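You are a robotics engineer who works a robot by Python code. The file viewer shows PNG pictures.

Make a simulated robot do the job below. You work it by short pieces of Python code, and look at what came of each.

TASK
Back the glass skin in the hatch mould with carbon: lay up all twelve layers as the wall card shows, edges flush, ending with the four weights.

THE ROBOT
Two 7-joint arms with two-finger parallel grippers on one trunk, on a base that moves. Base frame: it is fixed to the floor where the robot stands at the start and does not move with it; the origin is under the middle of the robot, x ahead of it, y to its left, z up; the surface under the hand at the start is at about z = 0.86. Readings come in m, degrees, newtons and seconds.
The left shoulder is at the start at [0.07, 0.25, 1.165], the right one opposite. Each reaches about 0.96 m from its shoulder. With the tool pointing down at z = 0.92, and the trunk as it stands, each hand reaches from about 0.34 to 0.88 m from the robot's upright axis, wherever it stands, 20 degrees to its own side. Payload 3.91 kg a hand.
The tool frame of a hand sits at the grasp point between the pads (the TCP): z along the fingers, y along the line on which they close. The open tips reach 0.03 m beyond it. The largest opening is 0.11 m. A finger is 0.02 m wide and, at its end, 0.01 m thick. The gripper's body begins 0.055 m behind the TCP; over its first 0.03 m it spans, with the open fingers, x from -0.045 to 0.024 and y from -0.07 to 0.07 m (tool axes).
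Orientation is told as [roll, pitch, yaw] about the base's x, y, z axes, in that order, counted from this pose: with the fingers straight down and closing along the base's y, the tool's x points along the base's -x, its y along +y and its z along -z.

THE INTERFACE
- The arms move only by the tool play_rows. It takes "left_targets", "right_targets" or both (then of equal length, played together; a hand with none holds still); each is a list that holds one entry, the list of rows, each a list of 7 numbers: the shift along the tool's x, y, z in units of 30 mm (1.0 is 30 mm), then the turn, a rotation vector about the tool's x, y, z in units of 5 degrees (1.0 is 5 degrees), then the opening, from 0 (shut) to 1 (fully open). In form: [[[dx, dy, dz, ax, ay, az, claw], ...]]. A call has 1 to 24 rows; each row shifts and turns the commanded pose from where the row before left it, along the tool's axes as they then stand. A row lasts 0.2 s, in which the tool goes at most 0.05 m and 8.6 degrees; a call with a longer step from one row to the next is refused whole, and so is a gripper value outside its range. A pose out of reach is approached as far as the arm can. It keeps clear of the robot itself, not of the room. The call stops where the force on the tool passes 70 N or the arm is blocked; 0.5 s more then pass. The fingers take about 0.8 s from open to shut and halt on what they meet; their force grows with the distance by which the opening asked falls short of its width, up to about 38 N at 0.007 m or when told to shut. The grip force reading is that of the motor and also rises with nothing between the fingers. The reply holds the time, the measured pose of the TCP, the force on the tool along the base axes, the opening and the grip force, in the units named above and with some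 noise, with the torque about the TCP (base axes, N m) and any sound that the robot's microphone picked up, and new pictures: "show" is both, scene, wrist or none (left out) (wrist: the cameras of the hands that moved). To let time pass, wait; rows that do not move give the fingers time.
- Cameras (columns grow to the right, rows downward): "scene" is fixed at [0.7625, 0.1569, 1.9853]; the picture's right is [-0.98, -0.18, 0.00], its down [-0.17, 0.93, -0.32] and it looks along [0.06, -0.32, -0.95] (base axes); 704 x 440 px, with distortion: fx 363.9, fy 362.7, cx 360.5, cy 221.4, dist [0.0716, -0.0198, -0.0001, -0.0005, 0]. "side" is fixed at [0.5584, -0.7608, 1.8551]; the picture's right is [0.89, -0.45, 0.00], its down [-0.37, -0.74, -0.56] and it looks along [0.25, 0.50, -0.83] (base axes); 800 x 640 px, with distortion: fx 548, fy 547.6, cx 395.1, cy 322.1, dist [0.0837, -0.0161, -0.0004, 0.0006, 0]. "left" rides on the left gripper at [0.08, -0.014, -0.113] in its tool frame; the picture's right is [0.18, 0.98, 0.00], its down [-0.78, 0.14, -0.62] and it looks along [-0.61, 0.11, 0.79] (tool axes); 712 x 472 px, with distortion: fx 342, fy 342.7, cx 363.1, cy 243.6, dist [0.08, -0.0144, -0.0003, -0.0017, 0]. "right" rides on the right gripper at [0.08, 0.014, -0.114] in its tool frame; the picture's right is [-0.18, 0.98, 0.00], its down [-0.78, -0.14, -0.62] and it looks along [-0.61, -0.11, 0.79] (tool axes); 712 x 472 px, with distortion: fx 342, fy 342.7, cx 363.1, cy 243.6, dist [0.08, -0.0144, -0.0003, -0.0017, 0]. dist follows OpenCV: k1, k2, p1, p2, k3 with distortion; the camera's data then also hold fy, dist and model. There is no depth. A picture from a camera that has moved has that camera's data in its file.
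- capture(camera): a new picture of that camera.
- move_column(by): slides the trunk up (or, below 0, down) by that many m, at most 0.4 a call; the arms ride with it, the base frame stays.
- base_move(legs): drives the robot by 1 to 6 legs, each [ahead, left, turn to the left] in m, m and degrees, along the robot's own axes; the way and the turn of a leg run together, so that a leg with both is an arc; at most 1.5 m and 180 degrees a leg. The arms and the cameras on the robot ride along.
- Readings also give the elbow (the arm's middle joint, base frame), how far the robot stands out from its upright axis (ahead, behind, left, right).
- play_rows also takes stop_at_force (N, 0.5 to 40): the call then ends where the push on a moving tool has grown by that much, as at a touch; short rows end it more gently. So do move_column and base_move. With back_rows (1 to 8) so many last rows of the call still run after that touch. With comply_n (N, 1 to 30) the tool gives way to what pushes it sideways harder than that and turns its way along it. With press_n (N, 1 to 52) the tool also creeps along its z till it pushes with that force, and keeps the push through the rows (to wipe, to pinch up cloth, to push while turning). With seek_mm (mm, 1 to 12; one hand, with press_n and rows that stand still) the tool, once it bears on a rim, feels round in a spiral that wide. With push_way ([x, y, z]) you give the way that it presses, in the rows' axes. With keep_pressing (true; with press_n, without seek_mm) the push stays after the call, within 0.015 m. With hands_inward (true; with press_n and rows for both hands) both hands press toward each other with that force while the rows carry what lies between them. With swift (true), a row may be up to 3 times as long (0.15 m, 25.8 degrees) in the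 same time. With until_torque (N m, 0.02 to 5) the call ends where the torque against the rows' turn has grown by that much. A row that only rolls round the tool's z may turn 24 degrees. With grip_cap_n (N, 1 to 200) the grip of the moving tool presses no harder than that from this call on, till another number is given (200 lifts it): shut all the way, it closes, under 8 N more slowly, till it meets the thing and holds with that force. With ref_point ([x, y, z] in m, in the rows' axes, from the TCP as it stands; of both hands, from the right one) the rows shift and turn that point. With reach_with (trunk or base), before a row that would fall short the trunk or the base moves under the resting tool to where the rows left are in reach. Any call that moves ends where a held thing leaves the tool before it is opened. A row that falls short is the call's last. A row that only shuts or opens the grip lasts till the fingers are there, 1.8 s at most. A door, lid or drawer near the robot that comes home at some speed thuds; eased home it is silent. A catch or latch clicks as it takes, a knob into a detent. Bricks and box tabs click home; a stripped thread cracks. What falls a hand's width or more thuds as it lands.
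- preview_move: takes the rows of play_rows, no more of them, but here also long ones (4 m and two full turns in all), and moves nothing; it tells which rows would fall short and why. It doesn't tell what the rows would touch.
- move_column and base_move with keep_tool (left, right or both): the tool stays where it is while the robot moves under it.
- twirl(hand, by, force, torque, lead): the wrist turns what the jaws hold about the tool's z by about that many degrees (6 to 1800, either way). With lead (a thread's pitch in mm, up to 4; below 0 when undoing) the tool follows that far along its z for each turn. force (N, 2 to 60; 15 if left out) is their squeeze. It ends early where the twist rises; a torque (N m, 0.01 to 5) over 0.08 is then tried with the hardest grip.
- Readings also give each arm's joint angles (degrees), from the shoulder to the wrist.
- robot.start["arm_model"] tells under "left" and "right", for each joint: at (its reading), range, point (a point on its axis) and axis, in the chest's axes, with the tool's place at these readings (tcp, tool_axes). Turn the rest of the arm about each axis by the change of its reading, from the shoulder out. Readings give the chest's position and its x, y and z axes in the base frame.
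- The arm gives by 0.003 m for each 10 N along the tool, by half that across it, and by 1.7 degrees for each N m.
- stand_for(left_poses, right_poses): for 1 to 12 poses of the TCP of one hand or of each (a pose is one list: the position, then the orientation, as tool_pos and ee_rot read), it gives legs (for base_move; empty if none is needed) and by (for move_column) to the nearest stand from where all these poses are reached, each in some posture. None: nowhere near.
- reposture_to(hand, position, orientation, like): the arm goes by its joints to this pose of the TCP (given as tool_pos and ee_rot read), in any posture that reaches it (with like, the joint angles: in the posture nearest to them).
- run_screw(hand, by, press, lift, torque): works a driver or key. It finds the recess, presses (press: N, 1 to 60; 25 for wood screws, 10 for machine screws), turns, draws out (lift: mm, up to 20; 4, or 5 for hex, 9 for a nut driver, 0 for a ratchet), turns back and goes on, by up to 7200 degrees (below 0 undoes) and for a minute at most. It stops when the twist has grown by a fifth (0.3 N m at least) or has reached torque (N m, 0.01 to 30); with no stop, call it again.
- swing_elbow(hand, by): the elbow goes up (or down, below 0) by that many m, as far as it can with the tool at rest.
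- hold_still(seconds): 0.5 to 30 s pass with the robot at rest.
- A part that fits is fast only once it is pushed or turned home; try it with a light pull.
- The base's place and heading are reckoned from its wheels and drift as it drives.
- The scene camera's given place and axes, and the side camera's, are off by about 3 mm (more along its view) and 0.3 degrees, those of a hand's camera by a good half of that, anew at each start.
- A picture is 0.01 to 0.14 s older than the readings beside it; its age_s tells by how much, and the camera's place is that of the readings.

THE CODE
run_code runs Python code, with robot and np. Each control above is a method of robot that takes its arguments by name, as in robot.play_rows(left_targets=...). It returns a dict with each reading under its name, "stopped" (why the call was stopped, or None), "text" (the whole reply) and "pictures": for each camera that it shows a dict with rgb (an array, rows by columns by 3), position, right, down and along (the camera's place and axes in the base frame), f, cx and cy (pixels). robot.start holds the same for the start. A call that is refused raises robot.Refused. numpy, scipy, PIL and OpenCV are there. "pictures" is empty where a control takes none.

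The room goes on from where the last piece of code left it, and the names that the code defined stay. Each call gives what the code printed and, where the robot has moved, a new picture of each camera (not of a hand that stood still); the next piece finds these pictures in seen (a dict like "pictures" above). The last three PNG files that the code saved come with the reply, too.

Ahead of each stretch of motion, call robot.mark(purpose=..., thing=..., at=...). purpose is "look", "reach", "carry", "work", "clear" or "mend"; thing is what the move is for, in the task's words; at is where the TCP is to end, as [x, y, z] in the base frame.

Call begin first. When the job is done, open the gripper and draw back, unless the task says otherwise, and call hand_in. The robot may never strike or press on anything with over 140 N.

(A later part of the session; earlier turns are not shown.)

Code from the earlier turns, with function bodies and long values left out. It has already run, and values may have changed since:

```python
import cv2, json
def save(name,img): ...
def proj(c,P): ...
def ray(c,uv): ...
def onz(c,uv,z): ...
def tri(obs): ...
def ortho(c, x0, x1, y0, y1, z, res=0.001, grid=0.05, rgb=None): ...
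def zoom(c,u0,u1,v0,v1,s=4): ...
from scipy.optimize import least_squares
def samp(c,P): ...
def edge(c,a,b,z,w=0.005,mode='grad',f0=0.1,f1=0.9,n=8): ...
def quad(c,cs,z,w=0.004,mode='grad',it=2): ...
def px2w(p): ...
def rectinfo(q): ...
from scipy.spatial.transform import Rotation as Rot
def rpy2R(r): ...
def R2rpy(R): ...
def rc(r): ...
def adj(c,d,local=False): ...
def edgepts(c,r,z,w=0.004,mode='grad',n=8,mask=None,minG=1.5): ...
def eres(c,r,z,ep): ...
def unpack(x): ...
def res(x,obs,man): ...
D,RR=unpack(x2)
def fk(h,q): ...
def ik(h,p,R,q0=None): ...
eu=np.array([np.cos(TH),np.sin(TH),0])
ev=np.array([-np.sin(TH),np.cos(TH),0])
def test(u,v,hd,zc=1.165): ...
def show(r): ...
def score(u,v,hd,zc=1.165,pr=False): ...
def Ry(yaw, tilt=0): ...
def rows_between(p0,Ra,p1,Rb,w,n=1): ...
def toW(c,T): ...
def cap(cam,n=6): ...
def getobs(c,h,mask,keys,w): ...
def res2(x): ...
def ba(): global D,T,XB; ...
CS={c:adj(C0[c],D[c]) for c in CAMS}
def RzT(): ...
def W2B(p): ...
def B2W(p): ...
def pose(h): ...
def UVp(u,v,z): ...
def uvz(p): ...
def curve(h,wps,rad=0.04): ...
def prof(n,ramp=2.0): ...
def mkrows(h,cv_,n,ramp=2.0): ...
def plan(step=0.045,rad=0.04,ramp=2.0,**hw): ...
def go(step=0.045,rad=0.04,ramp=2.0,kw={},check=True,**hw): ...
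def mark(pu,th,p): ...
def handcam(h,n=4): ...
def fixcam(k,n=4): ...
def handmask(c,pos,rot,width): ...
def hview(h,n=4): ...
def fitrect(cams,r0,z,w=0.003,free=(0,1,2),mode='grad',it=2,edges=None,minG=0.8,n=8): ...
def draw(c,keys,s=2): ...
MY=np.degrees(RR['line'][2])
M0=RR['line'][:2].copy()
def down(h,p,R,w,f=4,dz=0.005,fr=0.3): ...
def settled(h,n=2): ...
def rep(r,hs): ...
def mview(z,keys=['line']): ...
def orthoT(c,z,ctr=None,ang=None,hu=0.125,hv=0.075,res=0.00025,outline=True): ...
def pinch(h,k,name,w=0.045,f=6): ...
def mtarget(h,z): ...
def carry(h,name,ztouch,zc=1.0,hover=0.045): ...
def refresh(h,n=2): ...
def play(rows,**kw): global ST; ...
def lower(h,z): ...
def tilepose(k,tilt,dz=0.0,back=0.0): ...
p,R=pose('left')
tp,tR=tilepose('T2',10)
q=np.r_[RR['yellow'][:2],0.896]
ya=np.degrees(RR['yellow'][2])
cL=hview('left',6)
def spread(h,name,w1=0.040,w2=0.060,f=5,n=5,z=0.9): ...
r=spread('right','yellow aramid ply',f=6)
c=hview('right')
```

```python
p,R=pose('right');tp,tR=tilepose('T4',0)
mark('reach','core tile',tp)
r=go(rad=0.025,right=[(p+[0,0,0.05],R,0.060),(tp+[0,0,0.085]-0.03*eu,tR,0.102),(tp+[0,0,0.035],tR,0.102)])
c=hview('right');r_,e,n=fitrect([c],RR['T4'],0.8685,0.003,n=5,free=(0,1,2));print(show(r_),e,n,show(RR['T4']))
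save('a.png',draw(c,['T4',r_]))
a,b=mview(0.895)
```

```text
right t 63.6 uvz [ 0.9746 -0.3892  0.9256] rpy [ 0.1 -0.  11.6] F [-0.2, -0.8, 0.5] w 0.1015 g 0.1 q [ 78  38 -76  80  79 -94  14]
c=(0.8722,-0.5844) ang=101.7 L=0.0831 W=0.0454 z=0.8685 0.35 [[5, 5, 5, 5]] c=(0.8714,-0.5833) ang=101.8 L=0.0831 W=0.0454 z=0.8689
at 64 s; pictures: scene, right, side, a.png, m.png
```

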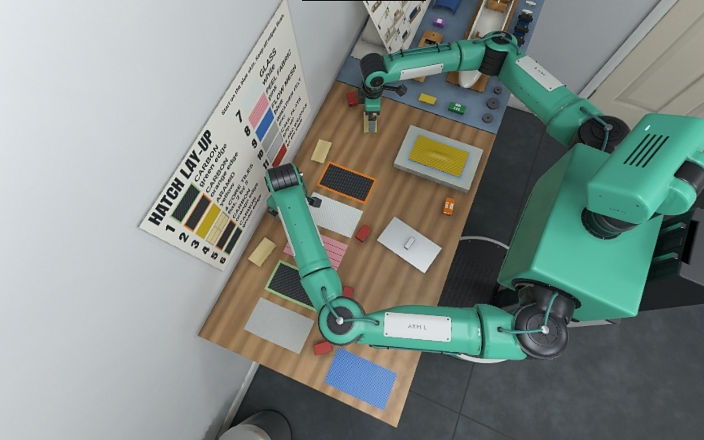

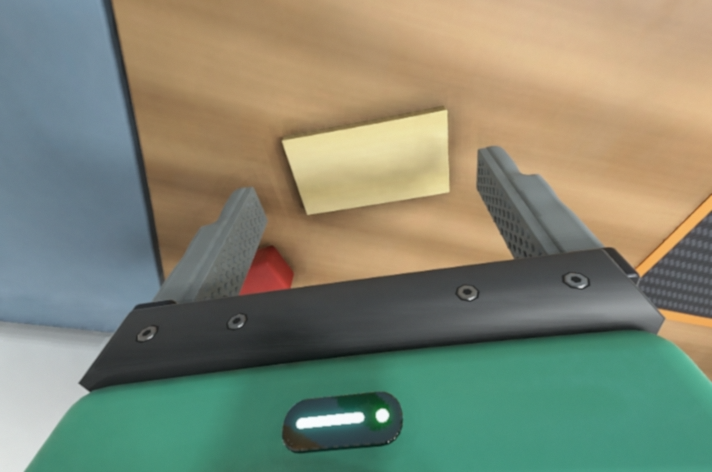

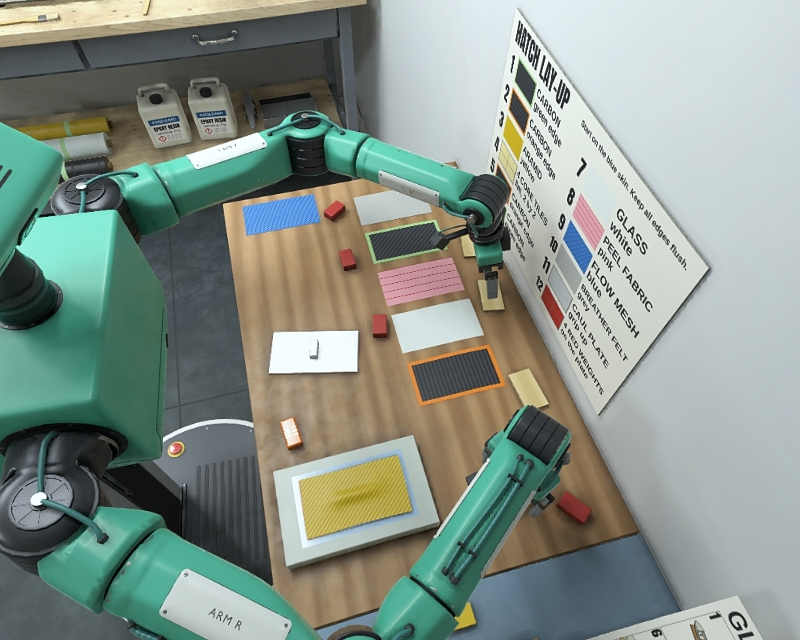

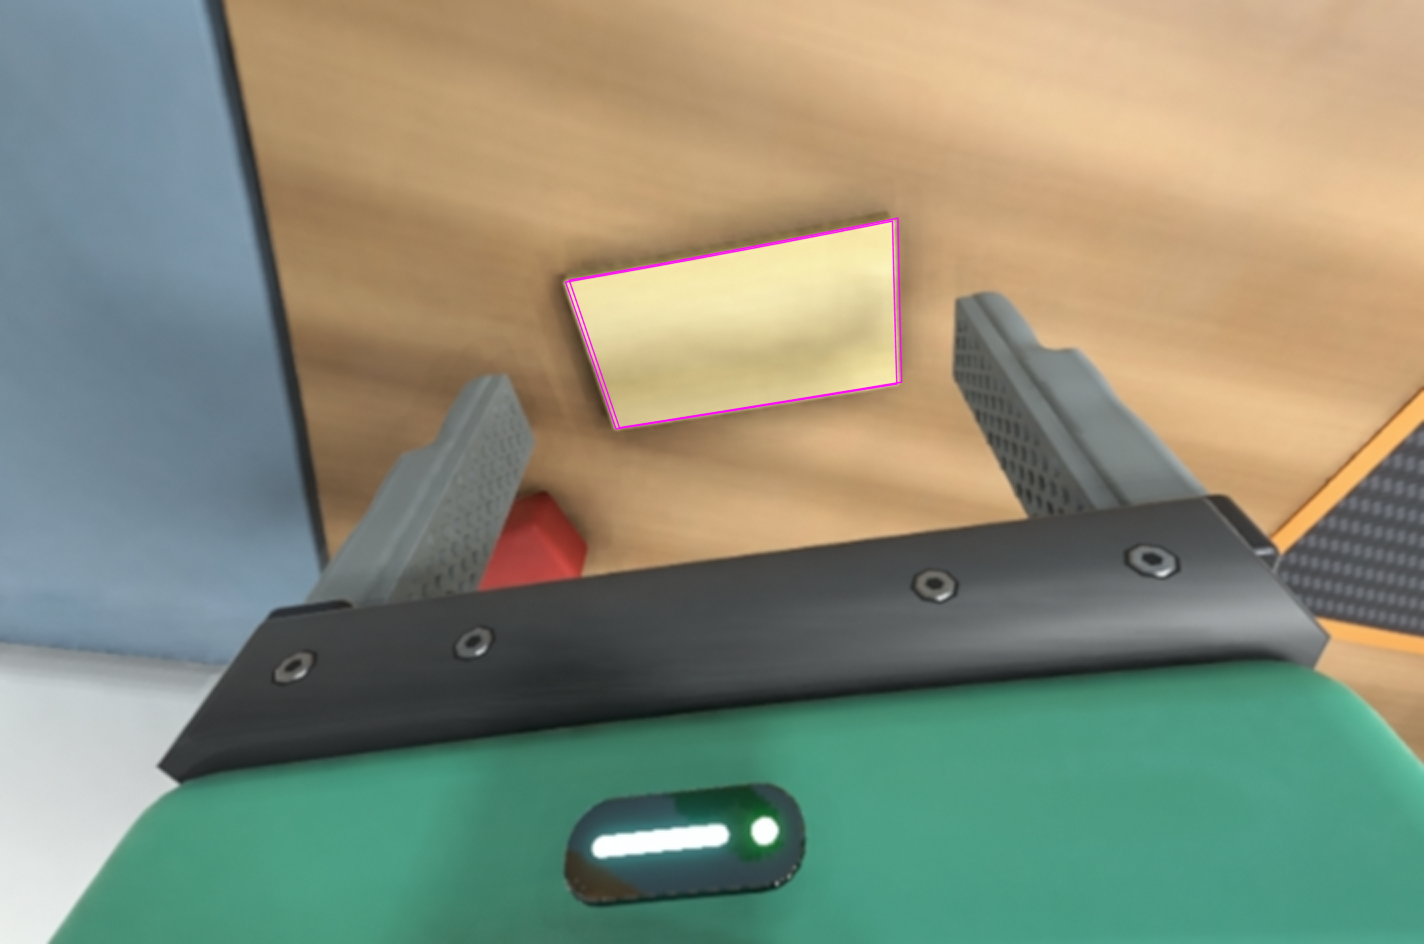

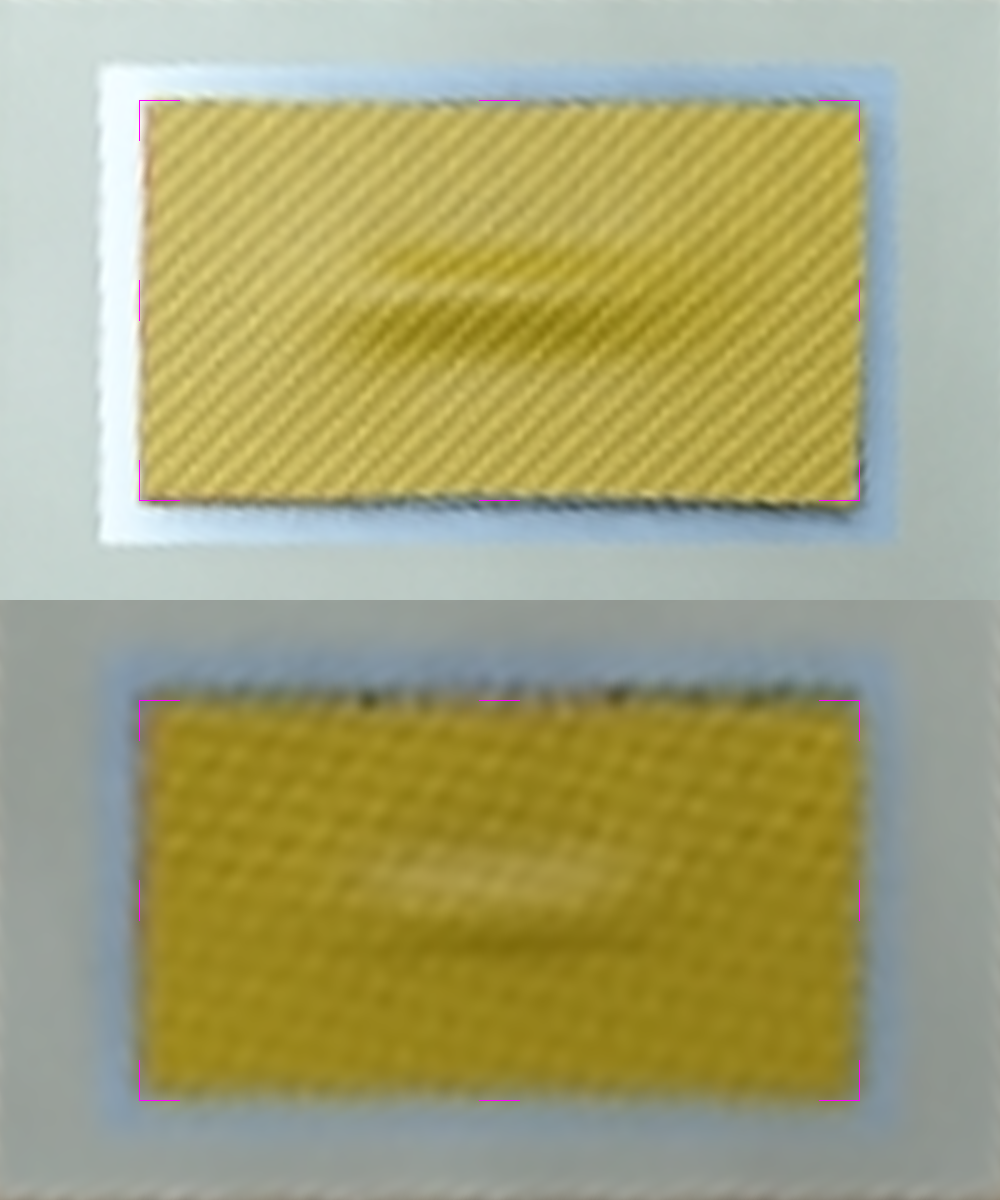

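```python
RR['T4'][:3]=r_[:3]
TOFF={}
def griptile(h,k,tilt):
    tp,tR=tilepose(k,tilt);p0,_=pose(h)
    rows=mkrows(h,curve(h,[(tp+[0,0,0.012],tR,0.100),(tp-[0,0,0.005],tR,0.100)],0.004),max(3,int((p0[2]-tp[2]+0.005)/0.005)),0.5)
    r=play({h:rows},stop_at_force=2)
    if not r['stopped']: print('no touch');return r
    r=play({h:[[0,0,0,0,0,0,0]]*2},grip_cap_n=16)
    p,R=pose(h);print('tcp-plan',np.round(p-tp,4));return r
r=griptile('right','T4',0)
c=hview('right');save('a.png',draw(c,['T4']))
```

```text
STOPPED stopped in row 7 (right hand): the force on the tool changed by as much as was asked; the 
right t 65.9 uvz [ 0.9768 -0.3858  0.891 ] rpy [-0.   0.1 11.7] F [-0.5, 0.0, 0.3] w 0.1004 g 0.1 q [ 76  37 -78  79  78 -90  13]
right t 67.3 uvz [ 0.975  -0.3876  0.8912] rpy [-0.1 -0.3 11.7] F [1.6, 0.0, 0.6] w 0.0833 g 14.7 q [ 76  37 -78  79  78 -90  13]
tcp-plan [-0.0011 -0.0005 -0.0008]
at 67 s; pictures: scene, right, side, a.png
```

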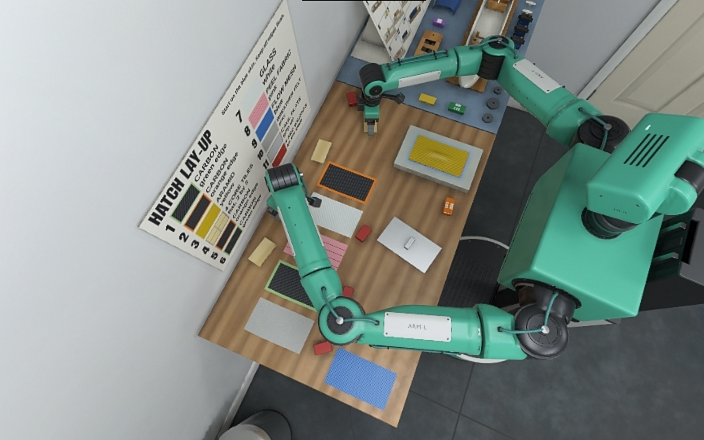

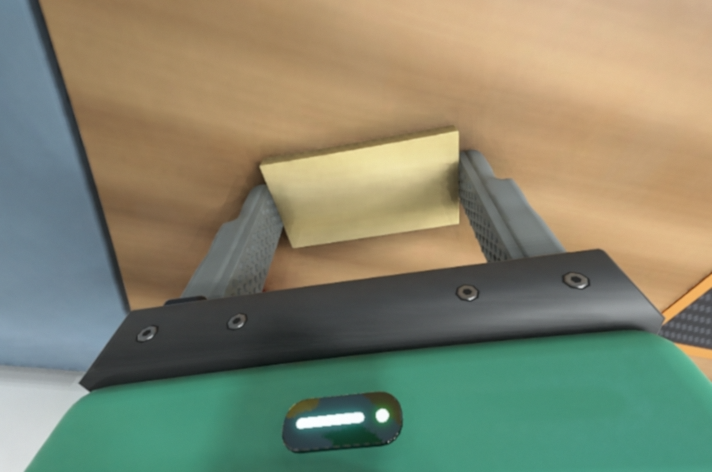

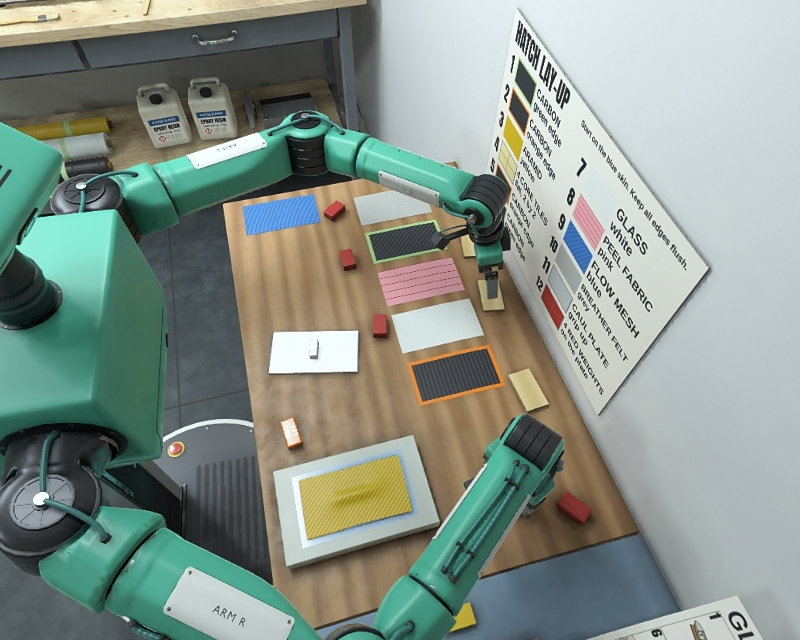

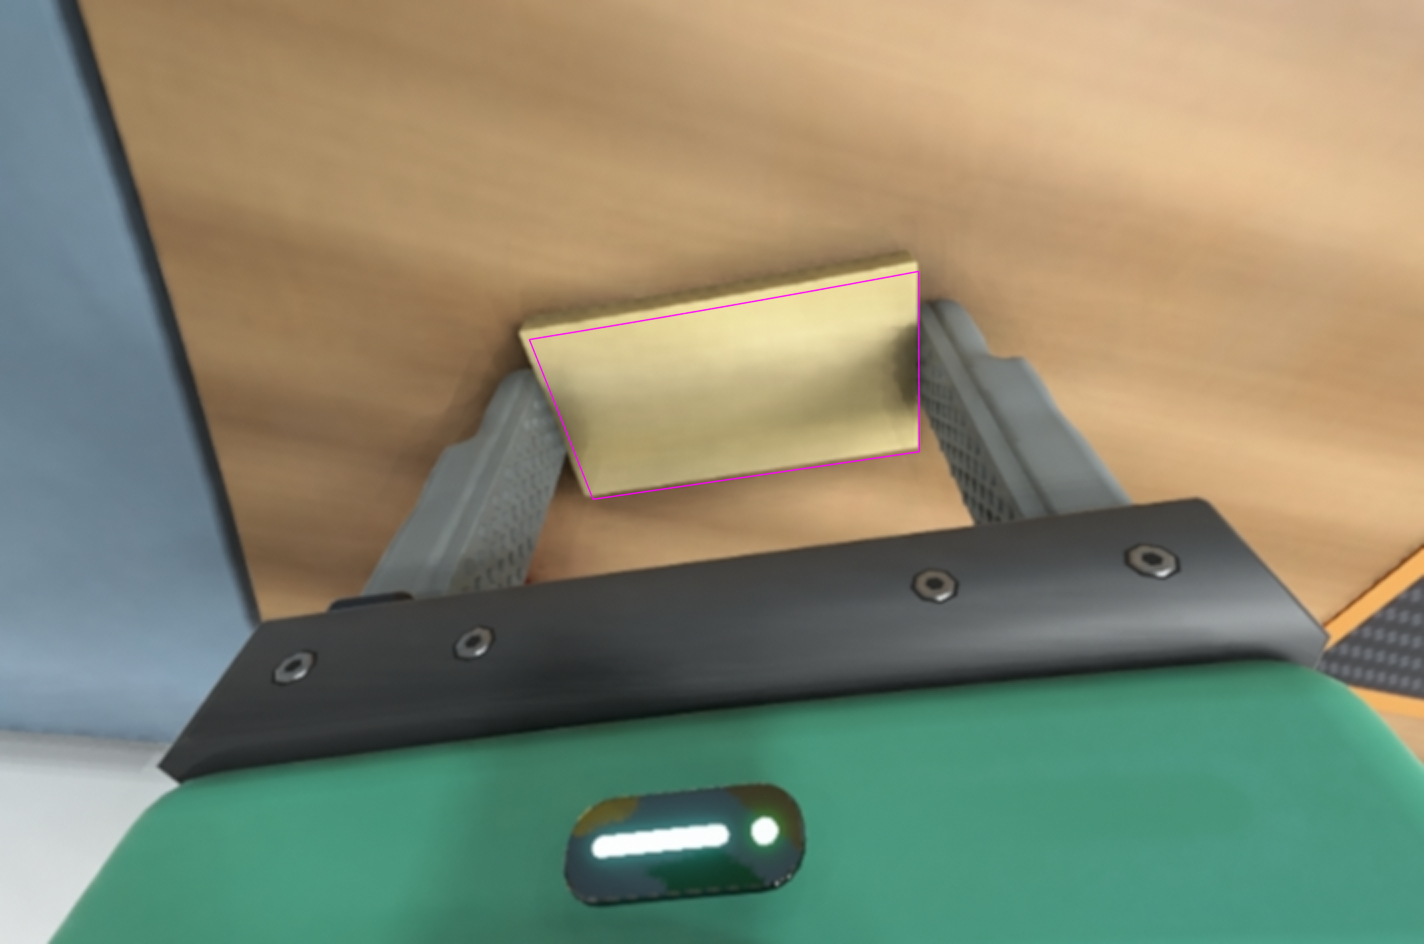

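```python
def inhand(h,k,tilt,L=0.084,W=0.046,th=0.006):
    p,R=pose(h);c=hview(h);c['mask']=None
    tip=p+0.03*R[:,2];z=tip[2]-0.008*np.sin(np.radians(tilt))+th
    r0=RR[k].copy();r0[3:5]=L,W
    r_,e,n=fitrect([c],r0,z,0.003,n=6,free=(0,1,2));print('in hand',show(r_),e,n)
    ctr=np.r_[r_[:2],z];Ro=Rot.from_euler('z',r_[2]).as_matrix()
    TOFF[h]=(R.T@(ctr-p),R.T@Ro);print('in tool',np.round(TOFF[h][0],4),'dyaw',round(np.degrees(r_[2])-90-R2rpy(R)[2],2));save('g.png',draw(c,[r_]))
def mloc(du,dv,z):
    th=RR['line'][2];return np.r_[M0+du*np.array([np.cos(th),np.sin(th)])+dv*np.array([-np.sin(th),np.cos(th)]),z]
def objtarget(h,ctr,ang):
    Ro=Rot.from_euler('z',ang,degrees=True).as_matrix();R=Ro@TOFF[h][1].T;return ctr-R@TOFF[h][0],R
inhand('right','T4',0)
tp,tR=objtarget('right',mloc(0.047,-0.0245,0.895+0.006),MY+180);print(uvz(tp),R2rpy(tR))
p,R=pose('right');mark('carry','core tile',tp)
r=go(step=0.04,rad=0.03,right=[(p+[0,0,0.05],R,0),(p+[0,0,0.085]-0.03*eu,R,0),(tp+[0,0,0.055],tR,0),(tp+[0,0,0.018],tR,0)])
c=hview('right');save('a.png',draw(c,[np.r_[RR['line'][:3],0.18,0.1,0.895]]))
```

```text
in hand c=(0.8716,-0.5853) ang=101.8 L=0.0840 W=0.0460 z=0.8672 0.42 [[6, 6, 6, 6]]
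in tool [-0.0003 -0.0004  0.024 ] dyaw 0.08
[ 0.7547 -0.3614  0.925 ] [-7.38477580e-02 -2.61918642e-01  7.80758156e+01]
right t 70.5 uvz [ 0.7552 -0.3622  0.942 ] rpy [-0.1 -0.2 78.1] F [0.4, 0.3, -0.7] w 0.0833 g 15.0 q [ 75  55 -77 124  83 -95 -26]
at 70 s; pictures: scene, right, side, g.png, a.png
```

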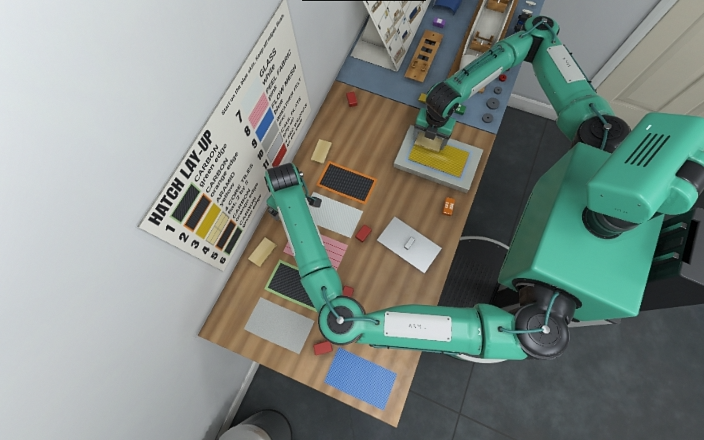

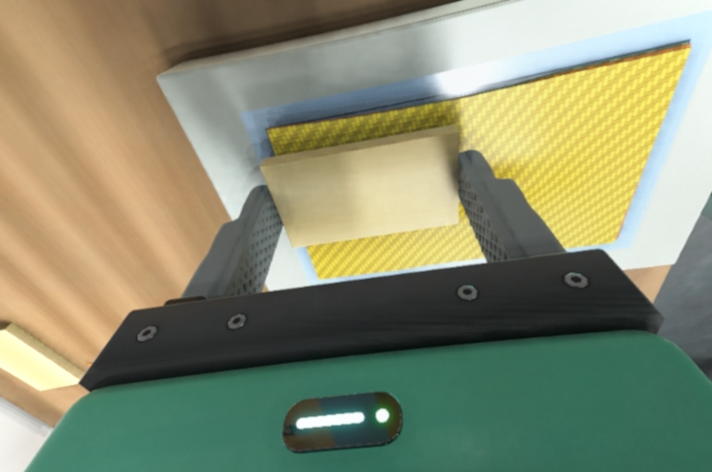

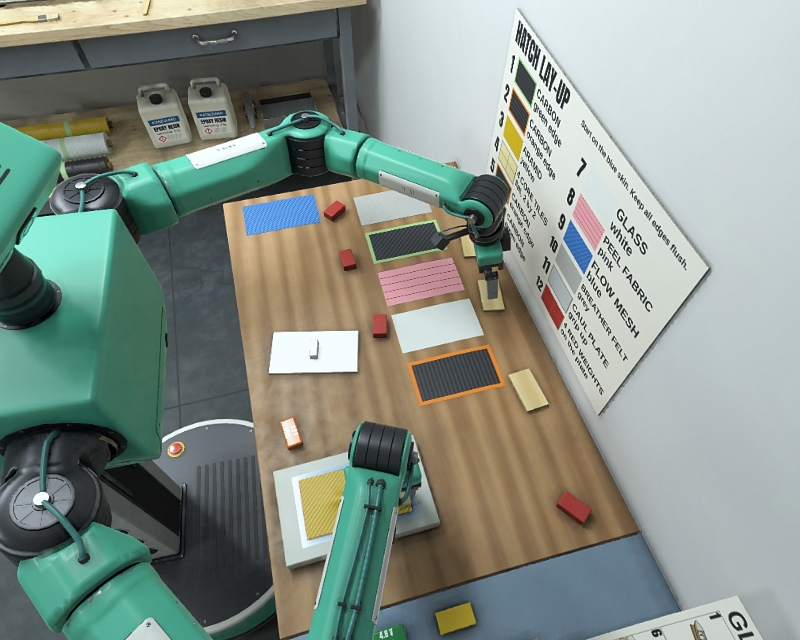

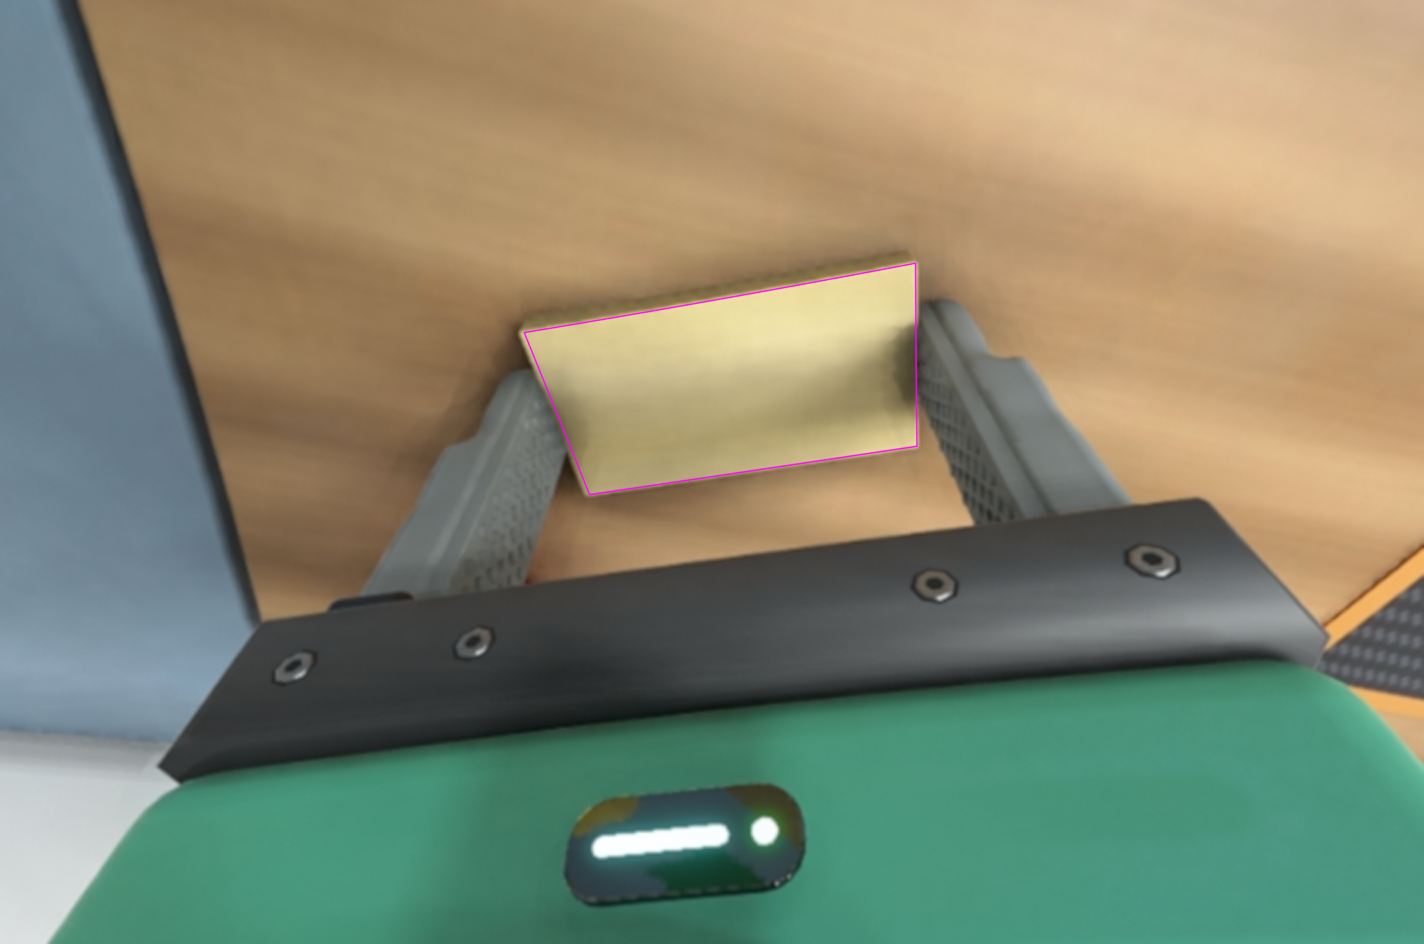

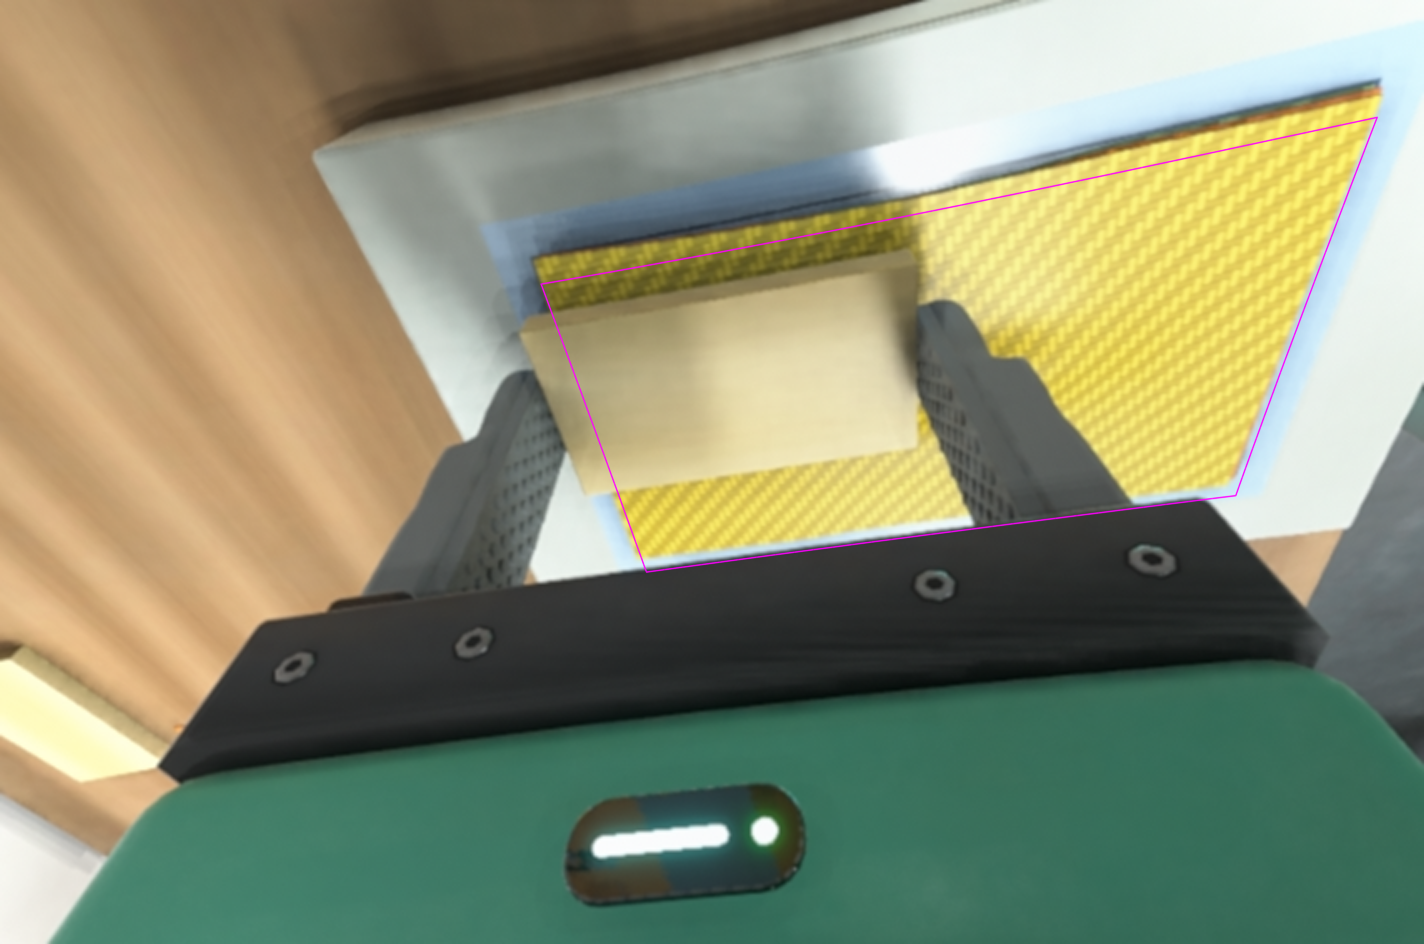

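```python
c=hview('right',6);p,R=pose('right')
tilepoly=lambda c,h,L=0.088,W=0.05: proj(c,(np.array([[x,y,z] for x in(-L/2,L/2) for y in(-W/2,W/2) for z in(0,-0.008)])@TOFF[h][1].T+TOFF[h][0])@pose(h)[1].T+pose(h)[0])
m=c['mask'].astype(np.uint8);cv2.fillConvexPoly(m,cv2.convexHull(tilepoly(c,'right').astype(np.int32)),1);c['mask']=m>0
y0=np.r_[mloc(0,-0.004,0)[:2],RR['line'][2],0.18,0.0995]
for fr in [(0,1,2),(0,1,2,5)]:
    ry,e,n=fitrect([c],y0,0.895,0.003,free=fr,n=10);print('yellow',show(ry),e,n,uvz(ry[:2]-M0))
s0=np.r_[mloc(0,-0.004,0)[:2],RR['line'][2],0.2,0.12]
for fr in [(0,1,2),(0,1,2,5)]:
    rs,e,n=fitrect([c],s0,0.8914,0.003,free=fr,n=10,minG=0.4);print('skin',show(rs),e,n,uvz(rs[:2]-M0))
rs2,e,n=fitrect([CS['side'],CS['scene']],np.r_[M0,RR['line'][2],0.2,0.12],0.8914,0.002,free=(0,1,2,3,4),minG=0.2);print('skin fixed cams',show(rs2),e,n,uvz(rs2[:2]-M0))
c2=dict(c);c2['mask']=None;ctr=R@TOFF['right'][0]+p
for fr in [(0,1,2),(0,1,2,5),(0,1,2,3,4)]:
    rt,e,n=fitrect([c2],np.r_[ctr[:2],RR['line'][2],0.0838,0.046],ctr[2],0.0015,free=fr,n=6,minG=0.4);print('tile',show(rt),e,n,uvz(rt[:2]-M0),np.round(R.T@(np.r_[rt[:2],rt[5]]-p),4))
save('a.png',draw(c,[ry,rs,rt]))
```

```text
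yellow c=(0.6211,-0.4836) ang=-12.4 L=0.1800 W=0.0995 z=0.8950 0.22 [[2, 10, 10, 0]] [ 0.0013 -0.0047  0.    ]
yellow c=(0.6211,-0.4836) ang=-12.4 L=0.1800 W=0.0995 z=0.8950 0.17 [[2, 10, 10, 0]] [ 0.0013 -0.0047  0.    ]
skin c=(0.6200,-0.4835) ang=-11.7 L=0.2000 W=0.1200 z=0.8914 0.08 [[3, 9, 8, 0]] [ 0.0002 -0.0048  0.    ]
skin c=(0.6193,-0.4830) ang=-11.7 L=0.2000 W=0.1200 z=0.8903 0.06 [[3, 9, 8, 0]] [-0.0006 -0.0045  0.    ]
skin fixed cams c=(0.6207,-0.4787) ang=-11.8 L=0.1997 W=0.1198 z=0.8914 0.05 [[8, 8, 8, 8], [8, 8, 8, 8]] [-0.0001  0.0001  0.    ]
tile c=(0.6631,-0.5132) ang=-11.7 L=0.0838 W=0.0460 z=0.9180 0.19 [[6, 6, 6, 6]] [ 0.0486 -0.0248  0.    ] [-0.0006 -0.0014  0.024 ]
tile c=(0.6624,-0.5141) ang=-11.9 L=0.0838 W=0.0460 z=0.9197 0.11 [[6, 6, 6, 6]] [ 0.0481 -0.0258  0.    ] [ 0.0004 -0.0009  0.0223]
tile c=(0.6627,-0.5132) ang=-11.9 L=0.0851 W=0.0464 z=0.9180 0.06 [[6, 6, 6, 6]] [ 0.0482 -0.0248  0.    ] [-0.0006 -0.001   0.024 ]
at 70 s; pictures: a.png
```

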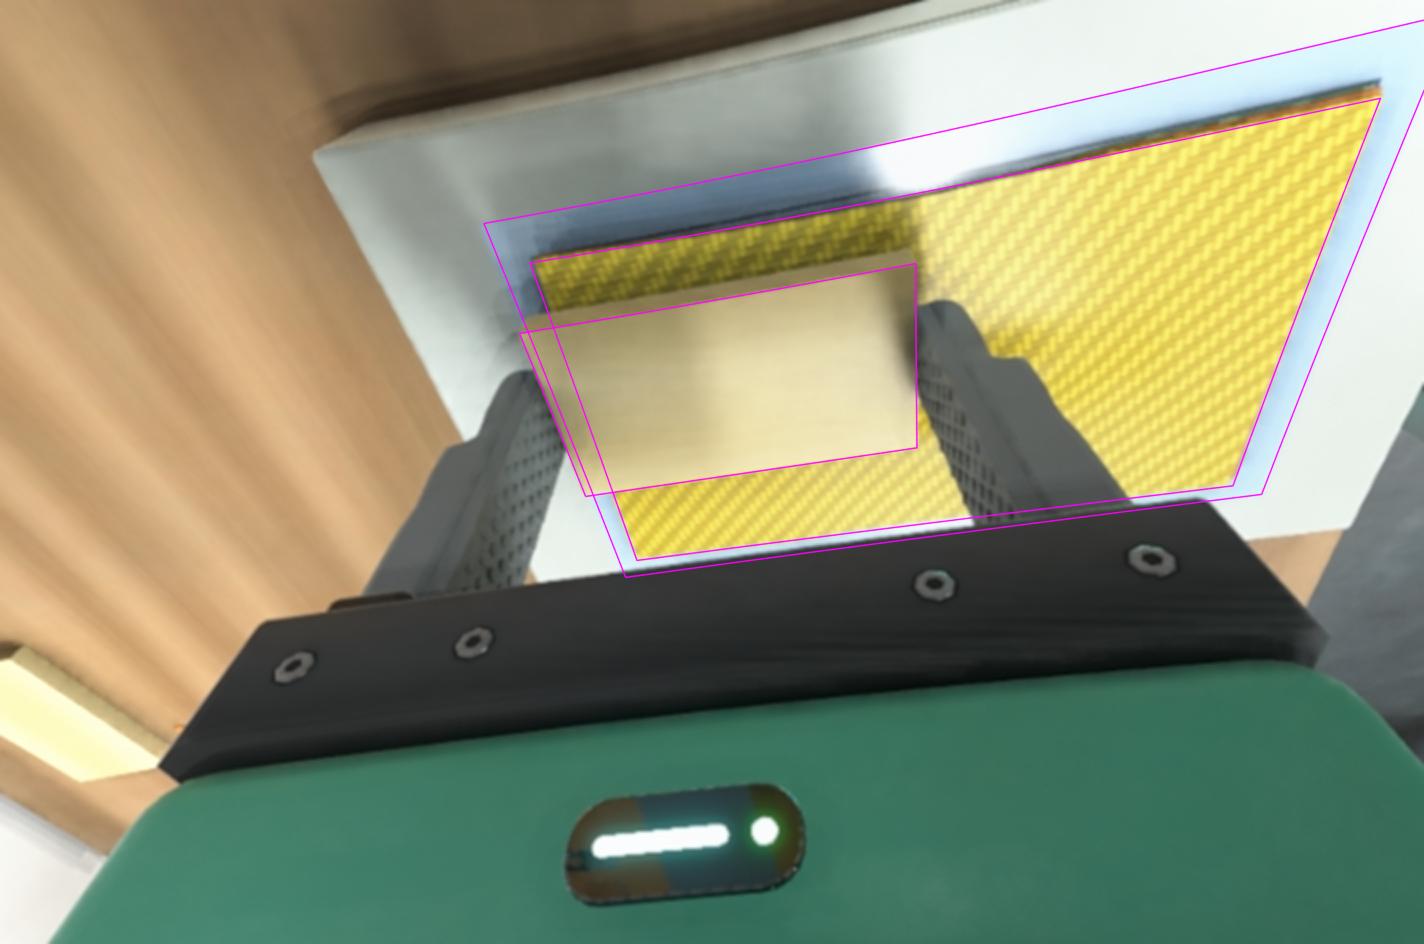

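```python
def setdown(h,t,R,f=2,w=None,over=0.005,dz=0.004,fr=0.45):
    p0,_=pose(h);mid=np.r_[t[:2],p0[2]-fr*(p0[2]-t[2])]
    rows=mkrows(h,curve(h,[(mid,R,0),(t-[0,0,over],R,0)],0.003),max(3,int((p0[2]-t[2]+over)/dz)),0.5)
    r=play({h:rows},stop_at_force=f);print('err',uvz(pose(h)[0]-t));return r
p,R=pose('right')
t=p+(0.047-0.0483)*eu+(-0.0245-0.0046+0.0253)*ev;t[2]=0.9245
r=setdown('right',t,tR)
if r['stopped']:
    mark('clear','core tile',t+[0,0,0.05])
    r=play({'right':[[0,0,0,0,0,0,0.089/0.11]]})
c=hview('right');save('a.png',draw(c,[rs]))
```

```text
STOPPED stopped in row 5 (right hand): the force on the tool changed by as much as was asked; the 
right t 72.2 uvz [ 0.7549 -0.3646  0.9241] rpy [-0.1 -0.1 78. ] F [0.3, -1.4, 1.4] w 0.0833 g 14.0 q [ 73  56 -78 124  81 -93 -27]
err [ 0.0011  0.0013 -0.0004]
right t 73.0 uvz [ 0.7541 -0.3658  0.9253] rpy [ 0.2 -0.2 78. ] F [0.0, 0.0, 0.3] w 0.0895 g 0.3 q [ 73  56 -78 124  81 -93 -27]
at 73 s; pictures: scene, right, side, a.png
```

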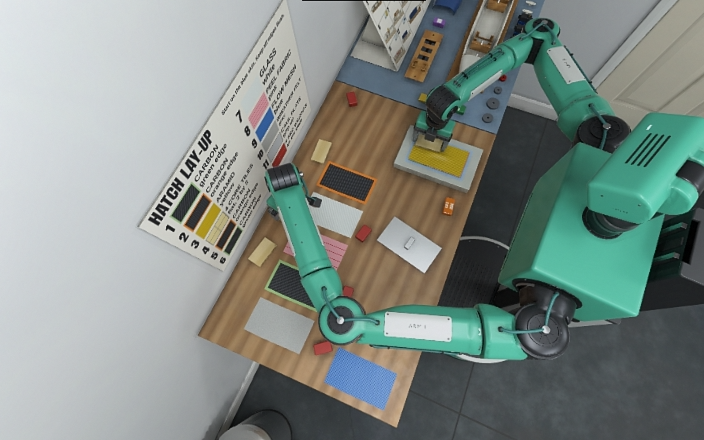

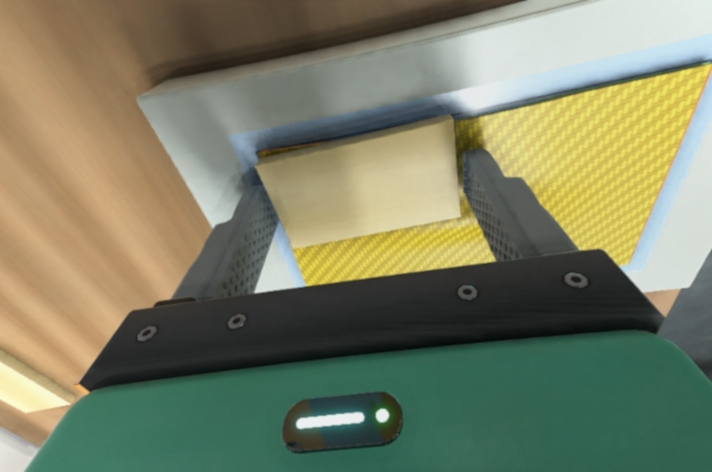

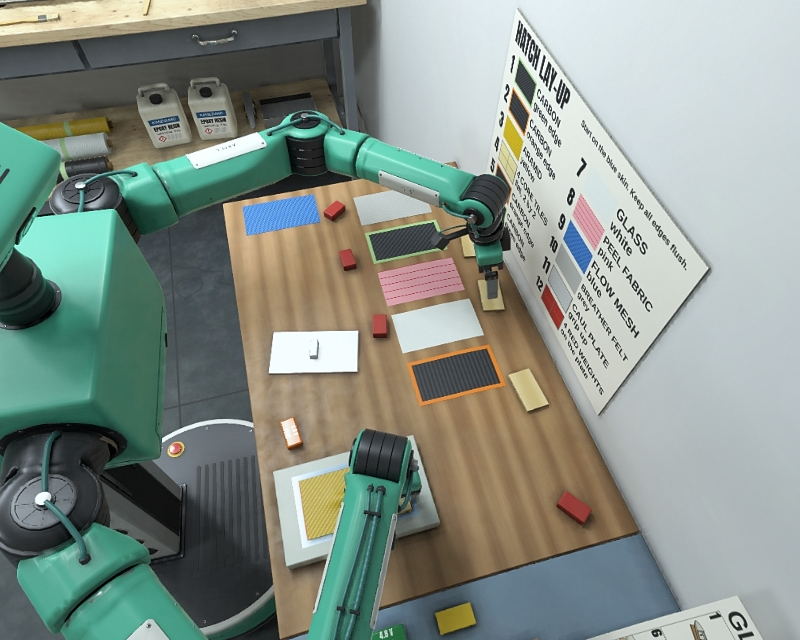

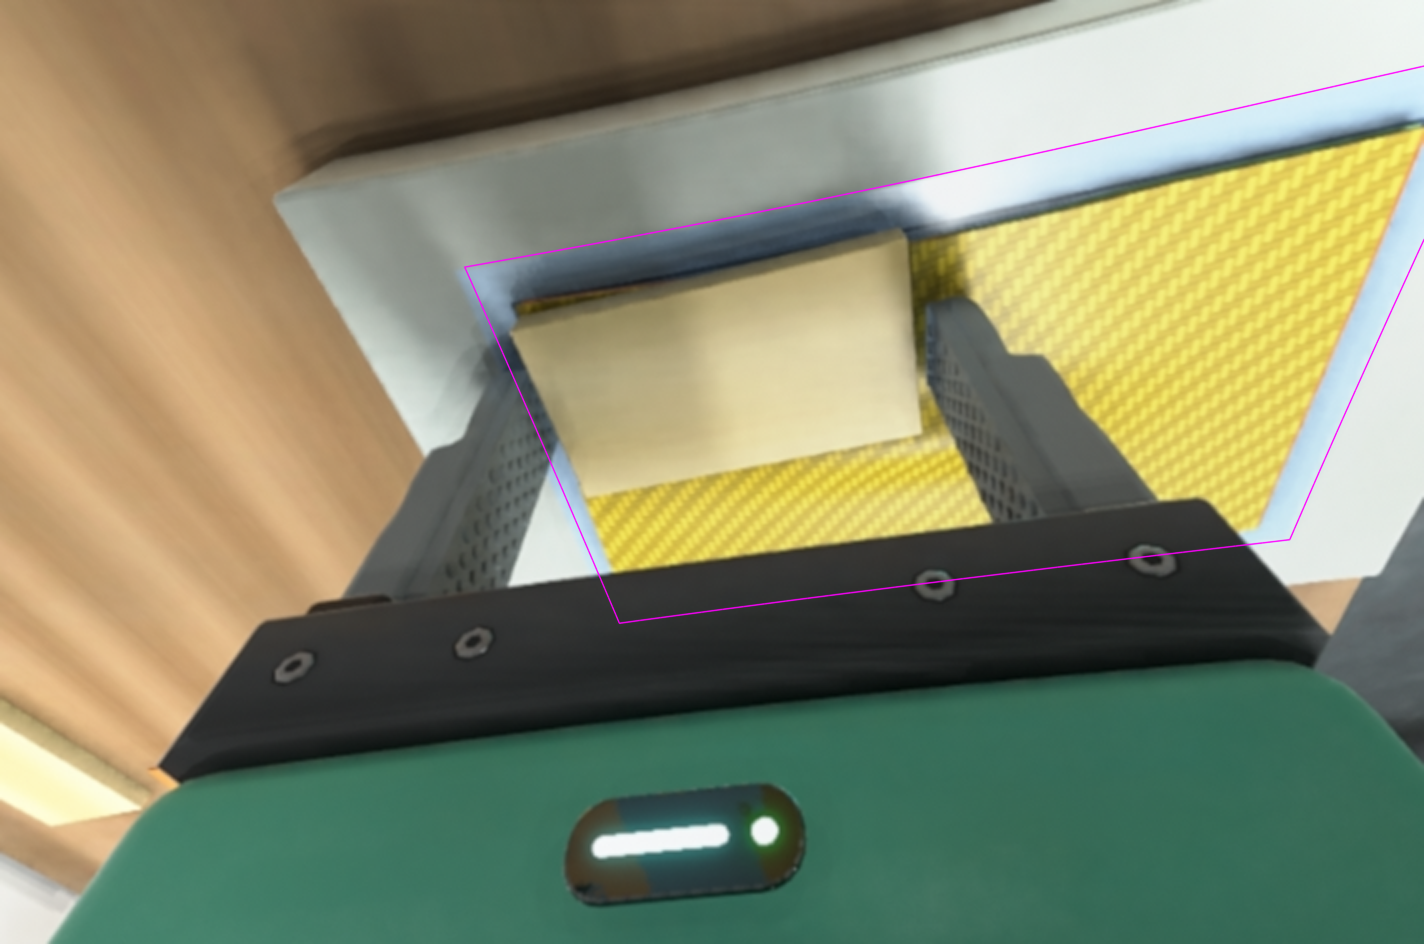

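```python
def pnp(c,uvs,L,W,r0):
    loc=np.array([[L/2,W/2,0],[L/2,-W/2,0],[-L/2,-W/2,0],[-L/2,W/2,0]])
    def P(x): return Rot.from_euler('xyz',x[3:]).apply(loc)+x[:3]
    s=least_squares(lambda x:np.concatenate([(proj(cc,P(x))-np.array(u)).ravel() for cc,u in zip(c,uvs)]),np.r_[r0[:2],r0[5],0,0,r0[2]],x_scale=[.001]*3+[.01]*3)
    return s.x,P(s.x),np.abs(s.fun).max()
c=hview('right',8)
save('a.png',zoom(c,230,490,95,275,5))
x,Pc,e=pnp([c],[(np.array([(585,498),(512,331),(905,243),(921,432)])-0.5)/2],0.0838,0.046,np.r_[mloc(0.047,-0.029,0)[:2],RR['line'][2],0,0,0.901])
print(np.degrees(x[3:]),e);print([uvz(q-np.r_[rs[:2],0]) for q in Pc])
b=fixcam('scene',8);save('b.png',zoom(b,385,490,115,200,10))
```

```text
[ 1.4598914  -0.53449788 -9.44898438] 1.1665770695247488
[array([ 0.0886, -0.0025,  0.9044]), array([ 0.0909, -0.0484,  0.9033]), array([ 0.0072, -0.0524,  0.9025]), array([ 0.0049, -0.0065,  0.9036])]
at 73 s; pictures: a.png, b.png
```

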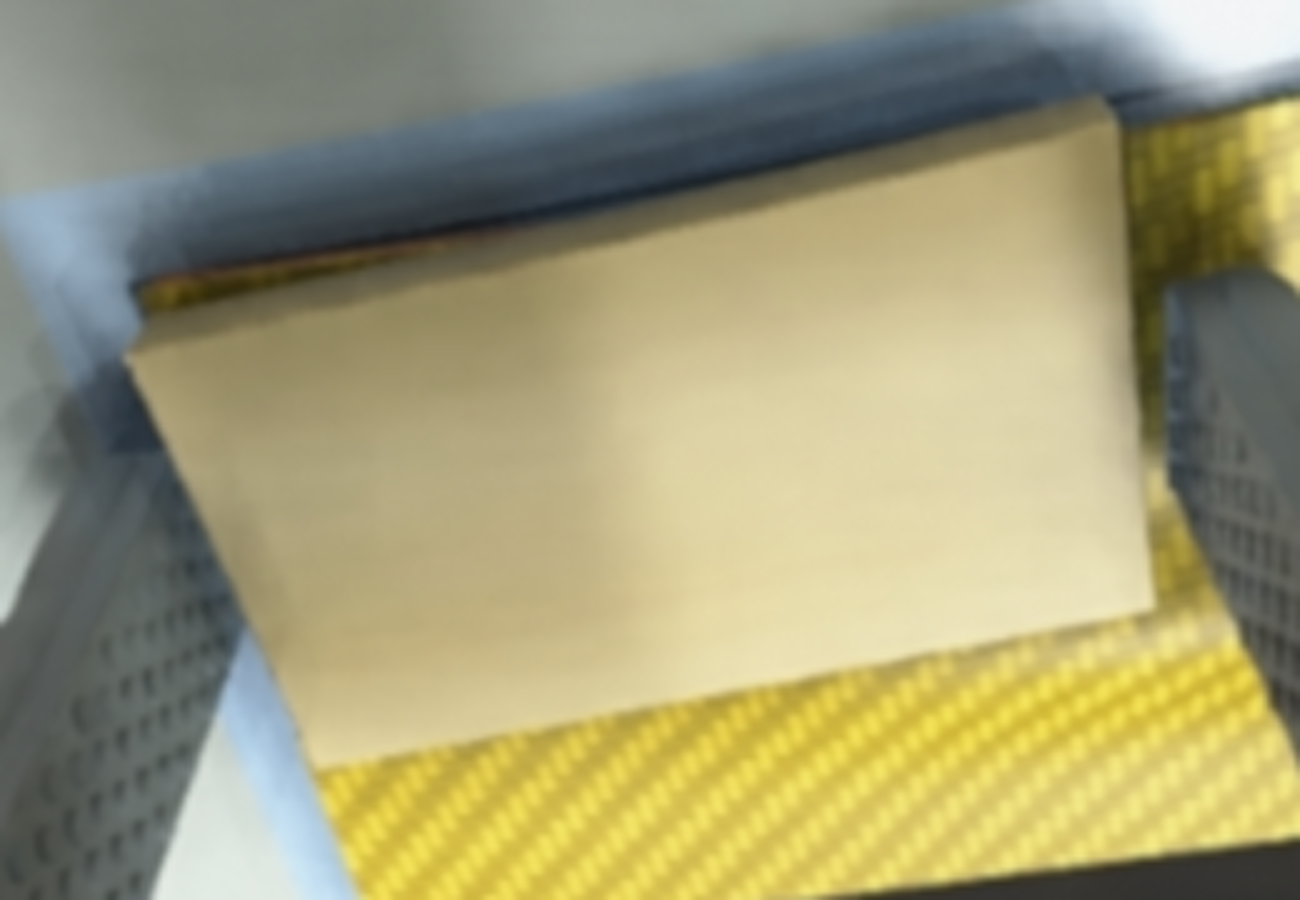

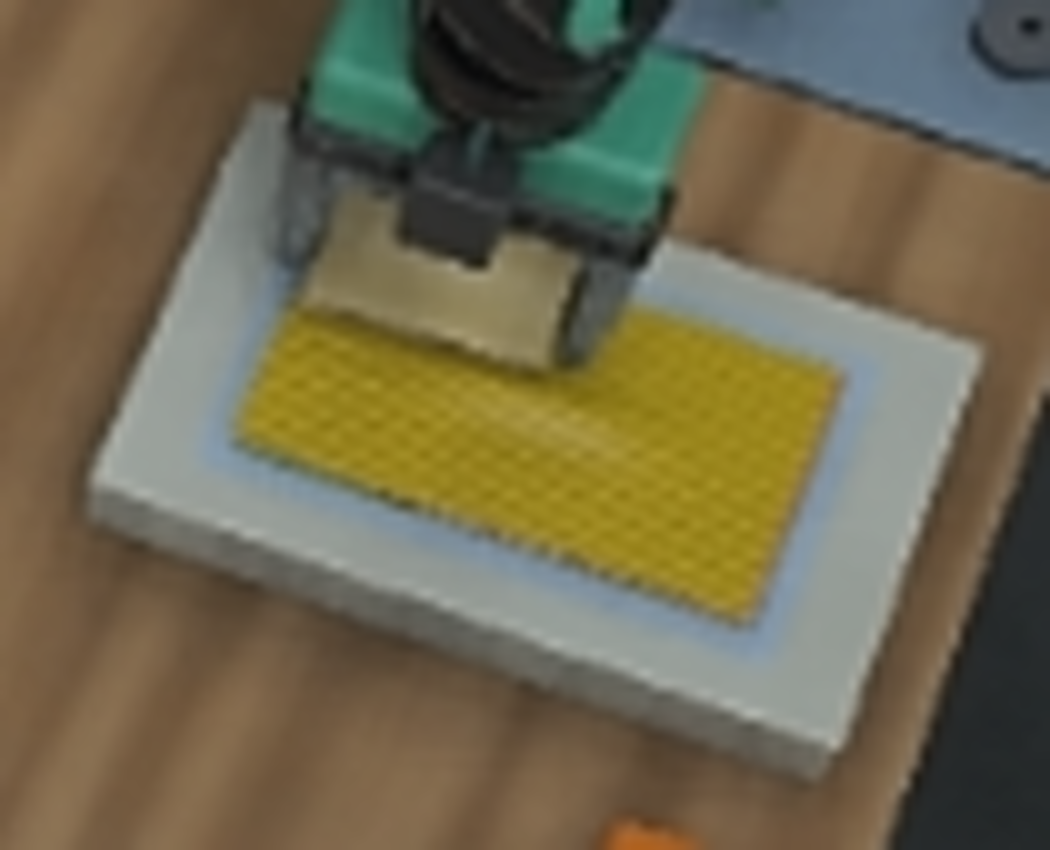

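```python
p,R=pose('right');tp,tR=tilepose('T3',8)
mark('reach','core tile',tp)
r=go(rad=0.025,right=[(p+[0,0,0.035],R,0.089),(p+[0,0,0.06]+0.02*eu,R,0.092),(tp-0.085*tR[:,2]-0.02*eu,tR,0.102),(tp-0.035*tR[:,2],tR,0.102)])
c=hview('right');r_,e,n=fitrect([c],RR['T3'],0.8685,0.003,n=5,free=(0,1,2));print(show(r_),e,n,show(RR['T3']))
save('a.png',draw(c,['T3',r_]))
a,b=mview(0.902)
```

```text
right t 76.5 uvz [ 1.0771 -0.2089  0.9277] rpy [-0.  -7.9 -7.5] F [1.0, 0.4, 0.6] w 0.1015 g 0.1 q [ 80  10 -77  54  71 -87  34]
c=(1.0156,-0.4379) ang=82.4 L=0.0839 W=0.0464 z=0.8685 0.24 [[5, 5, 5, 5]] c=(1.0157,-0.4378) ang=82.4 L=0.0839 W=0.0464 z=0.8687
at 76 s; pictures: scene, right, side, a.png, m.png
```

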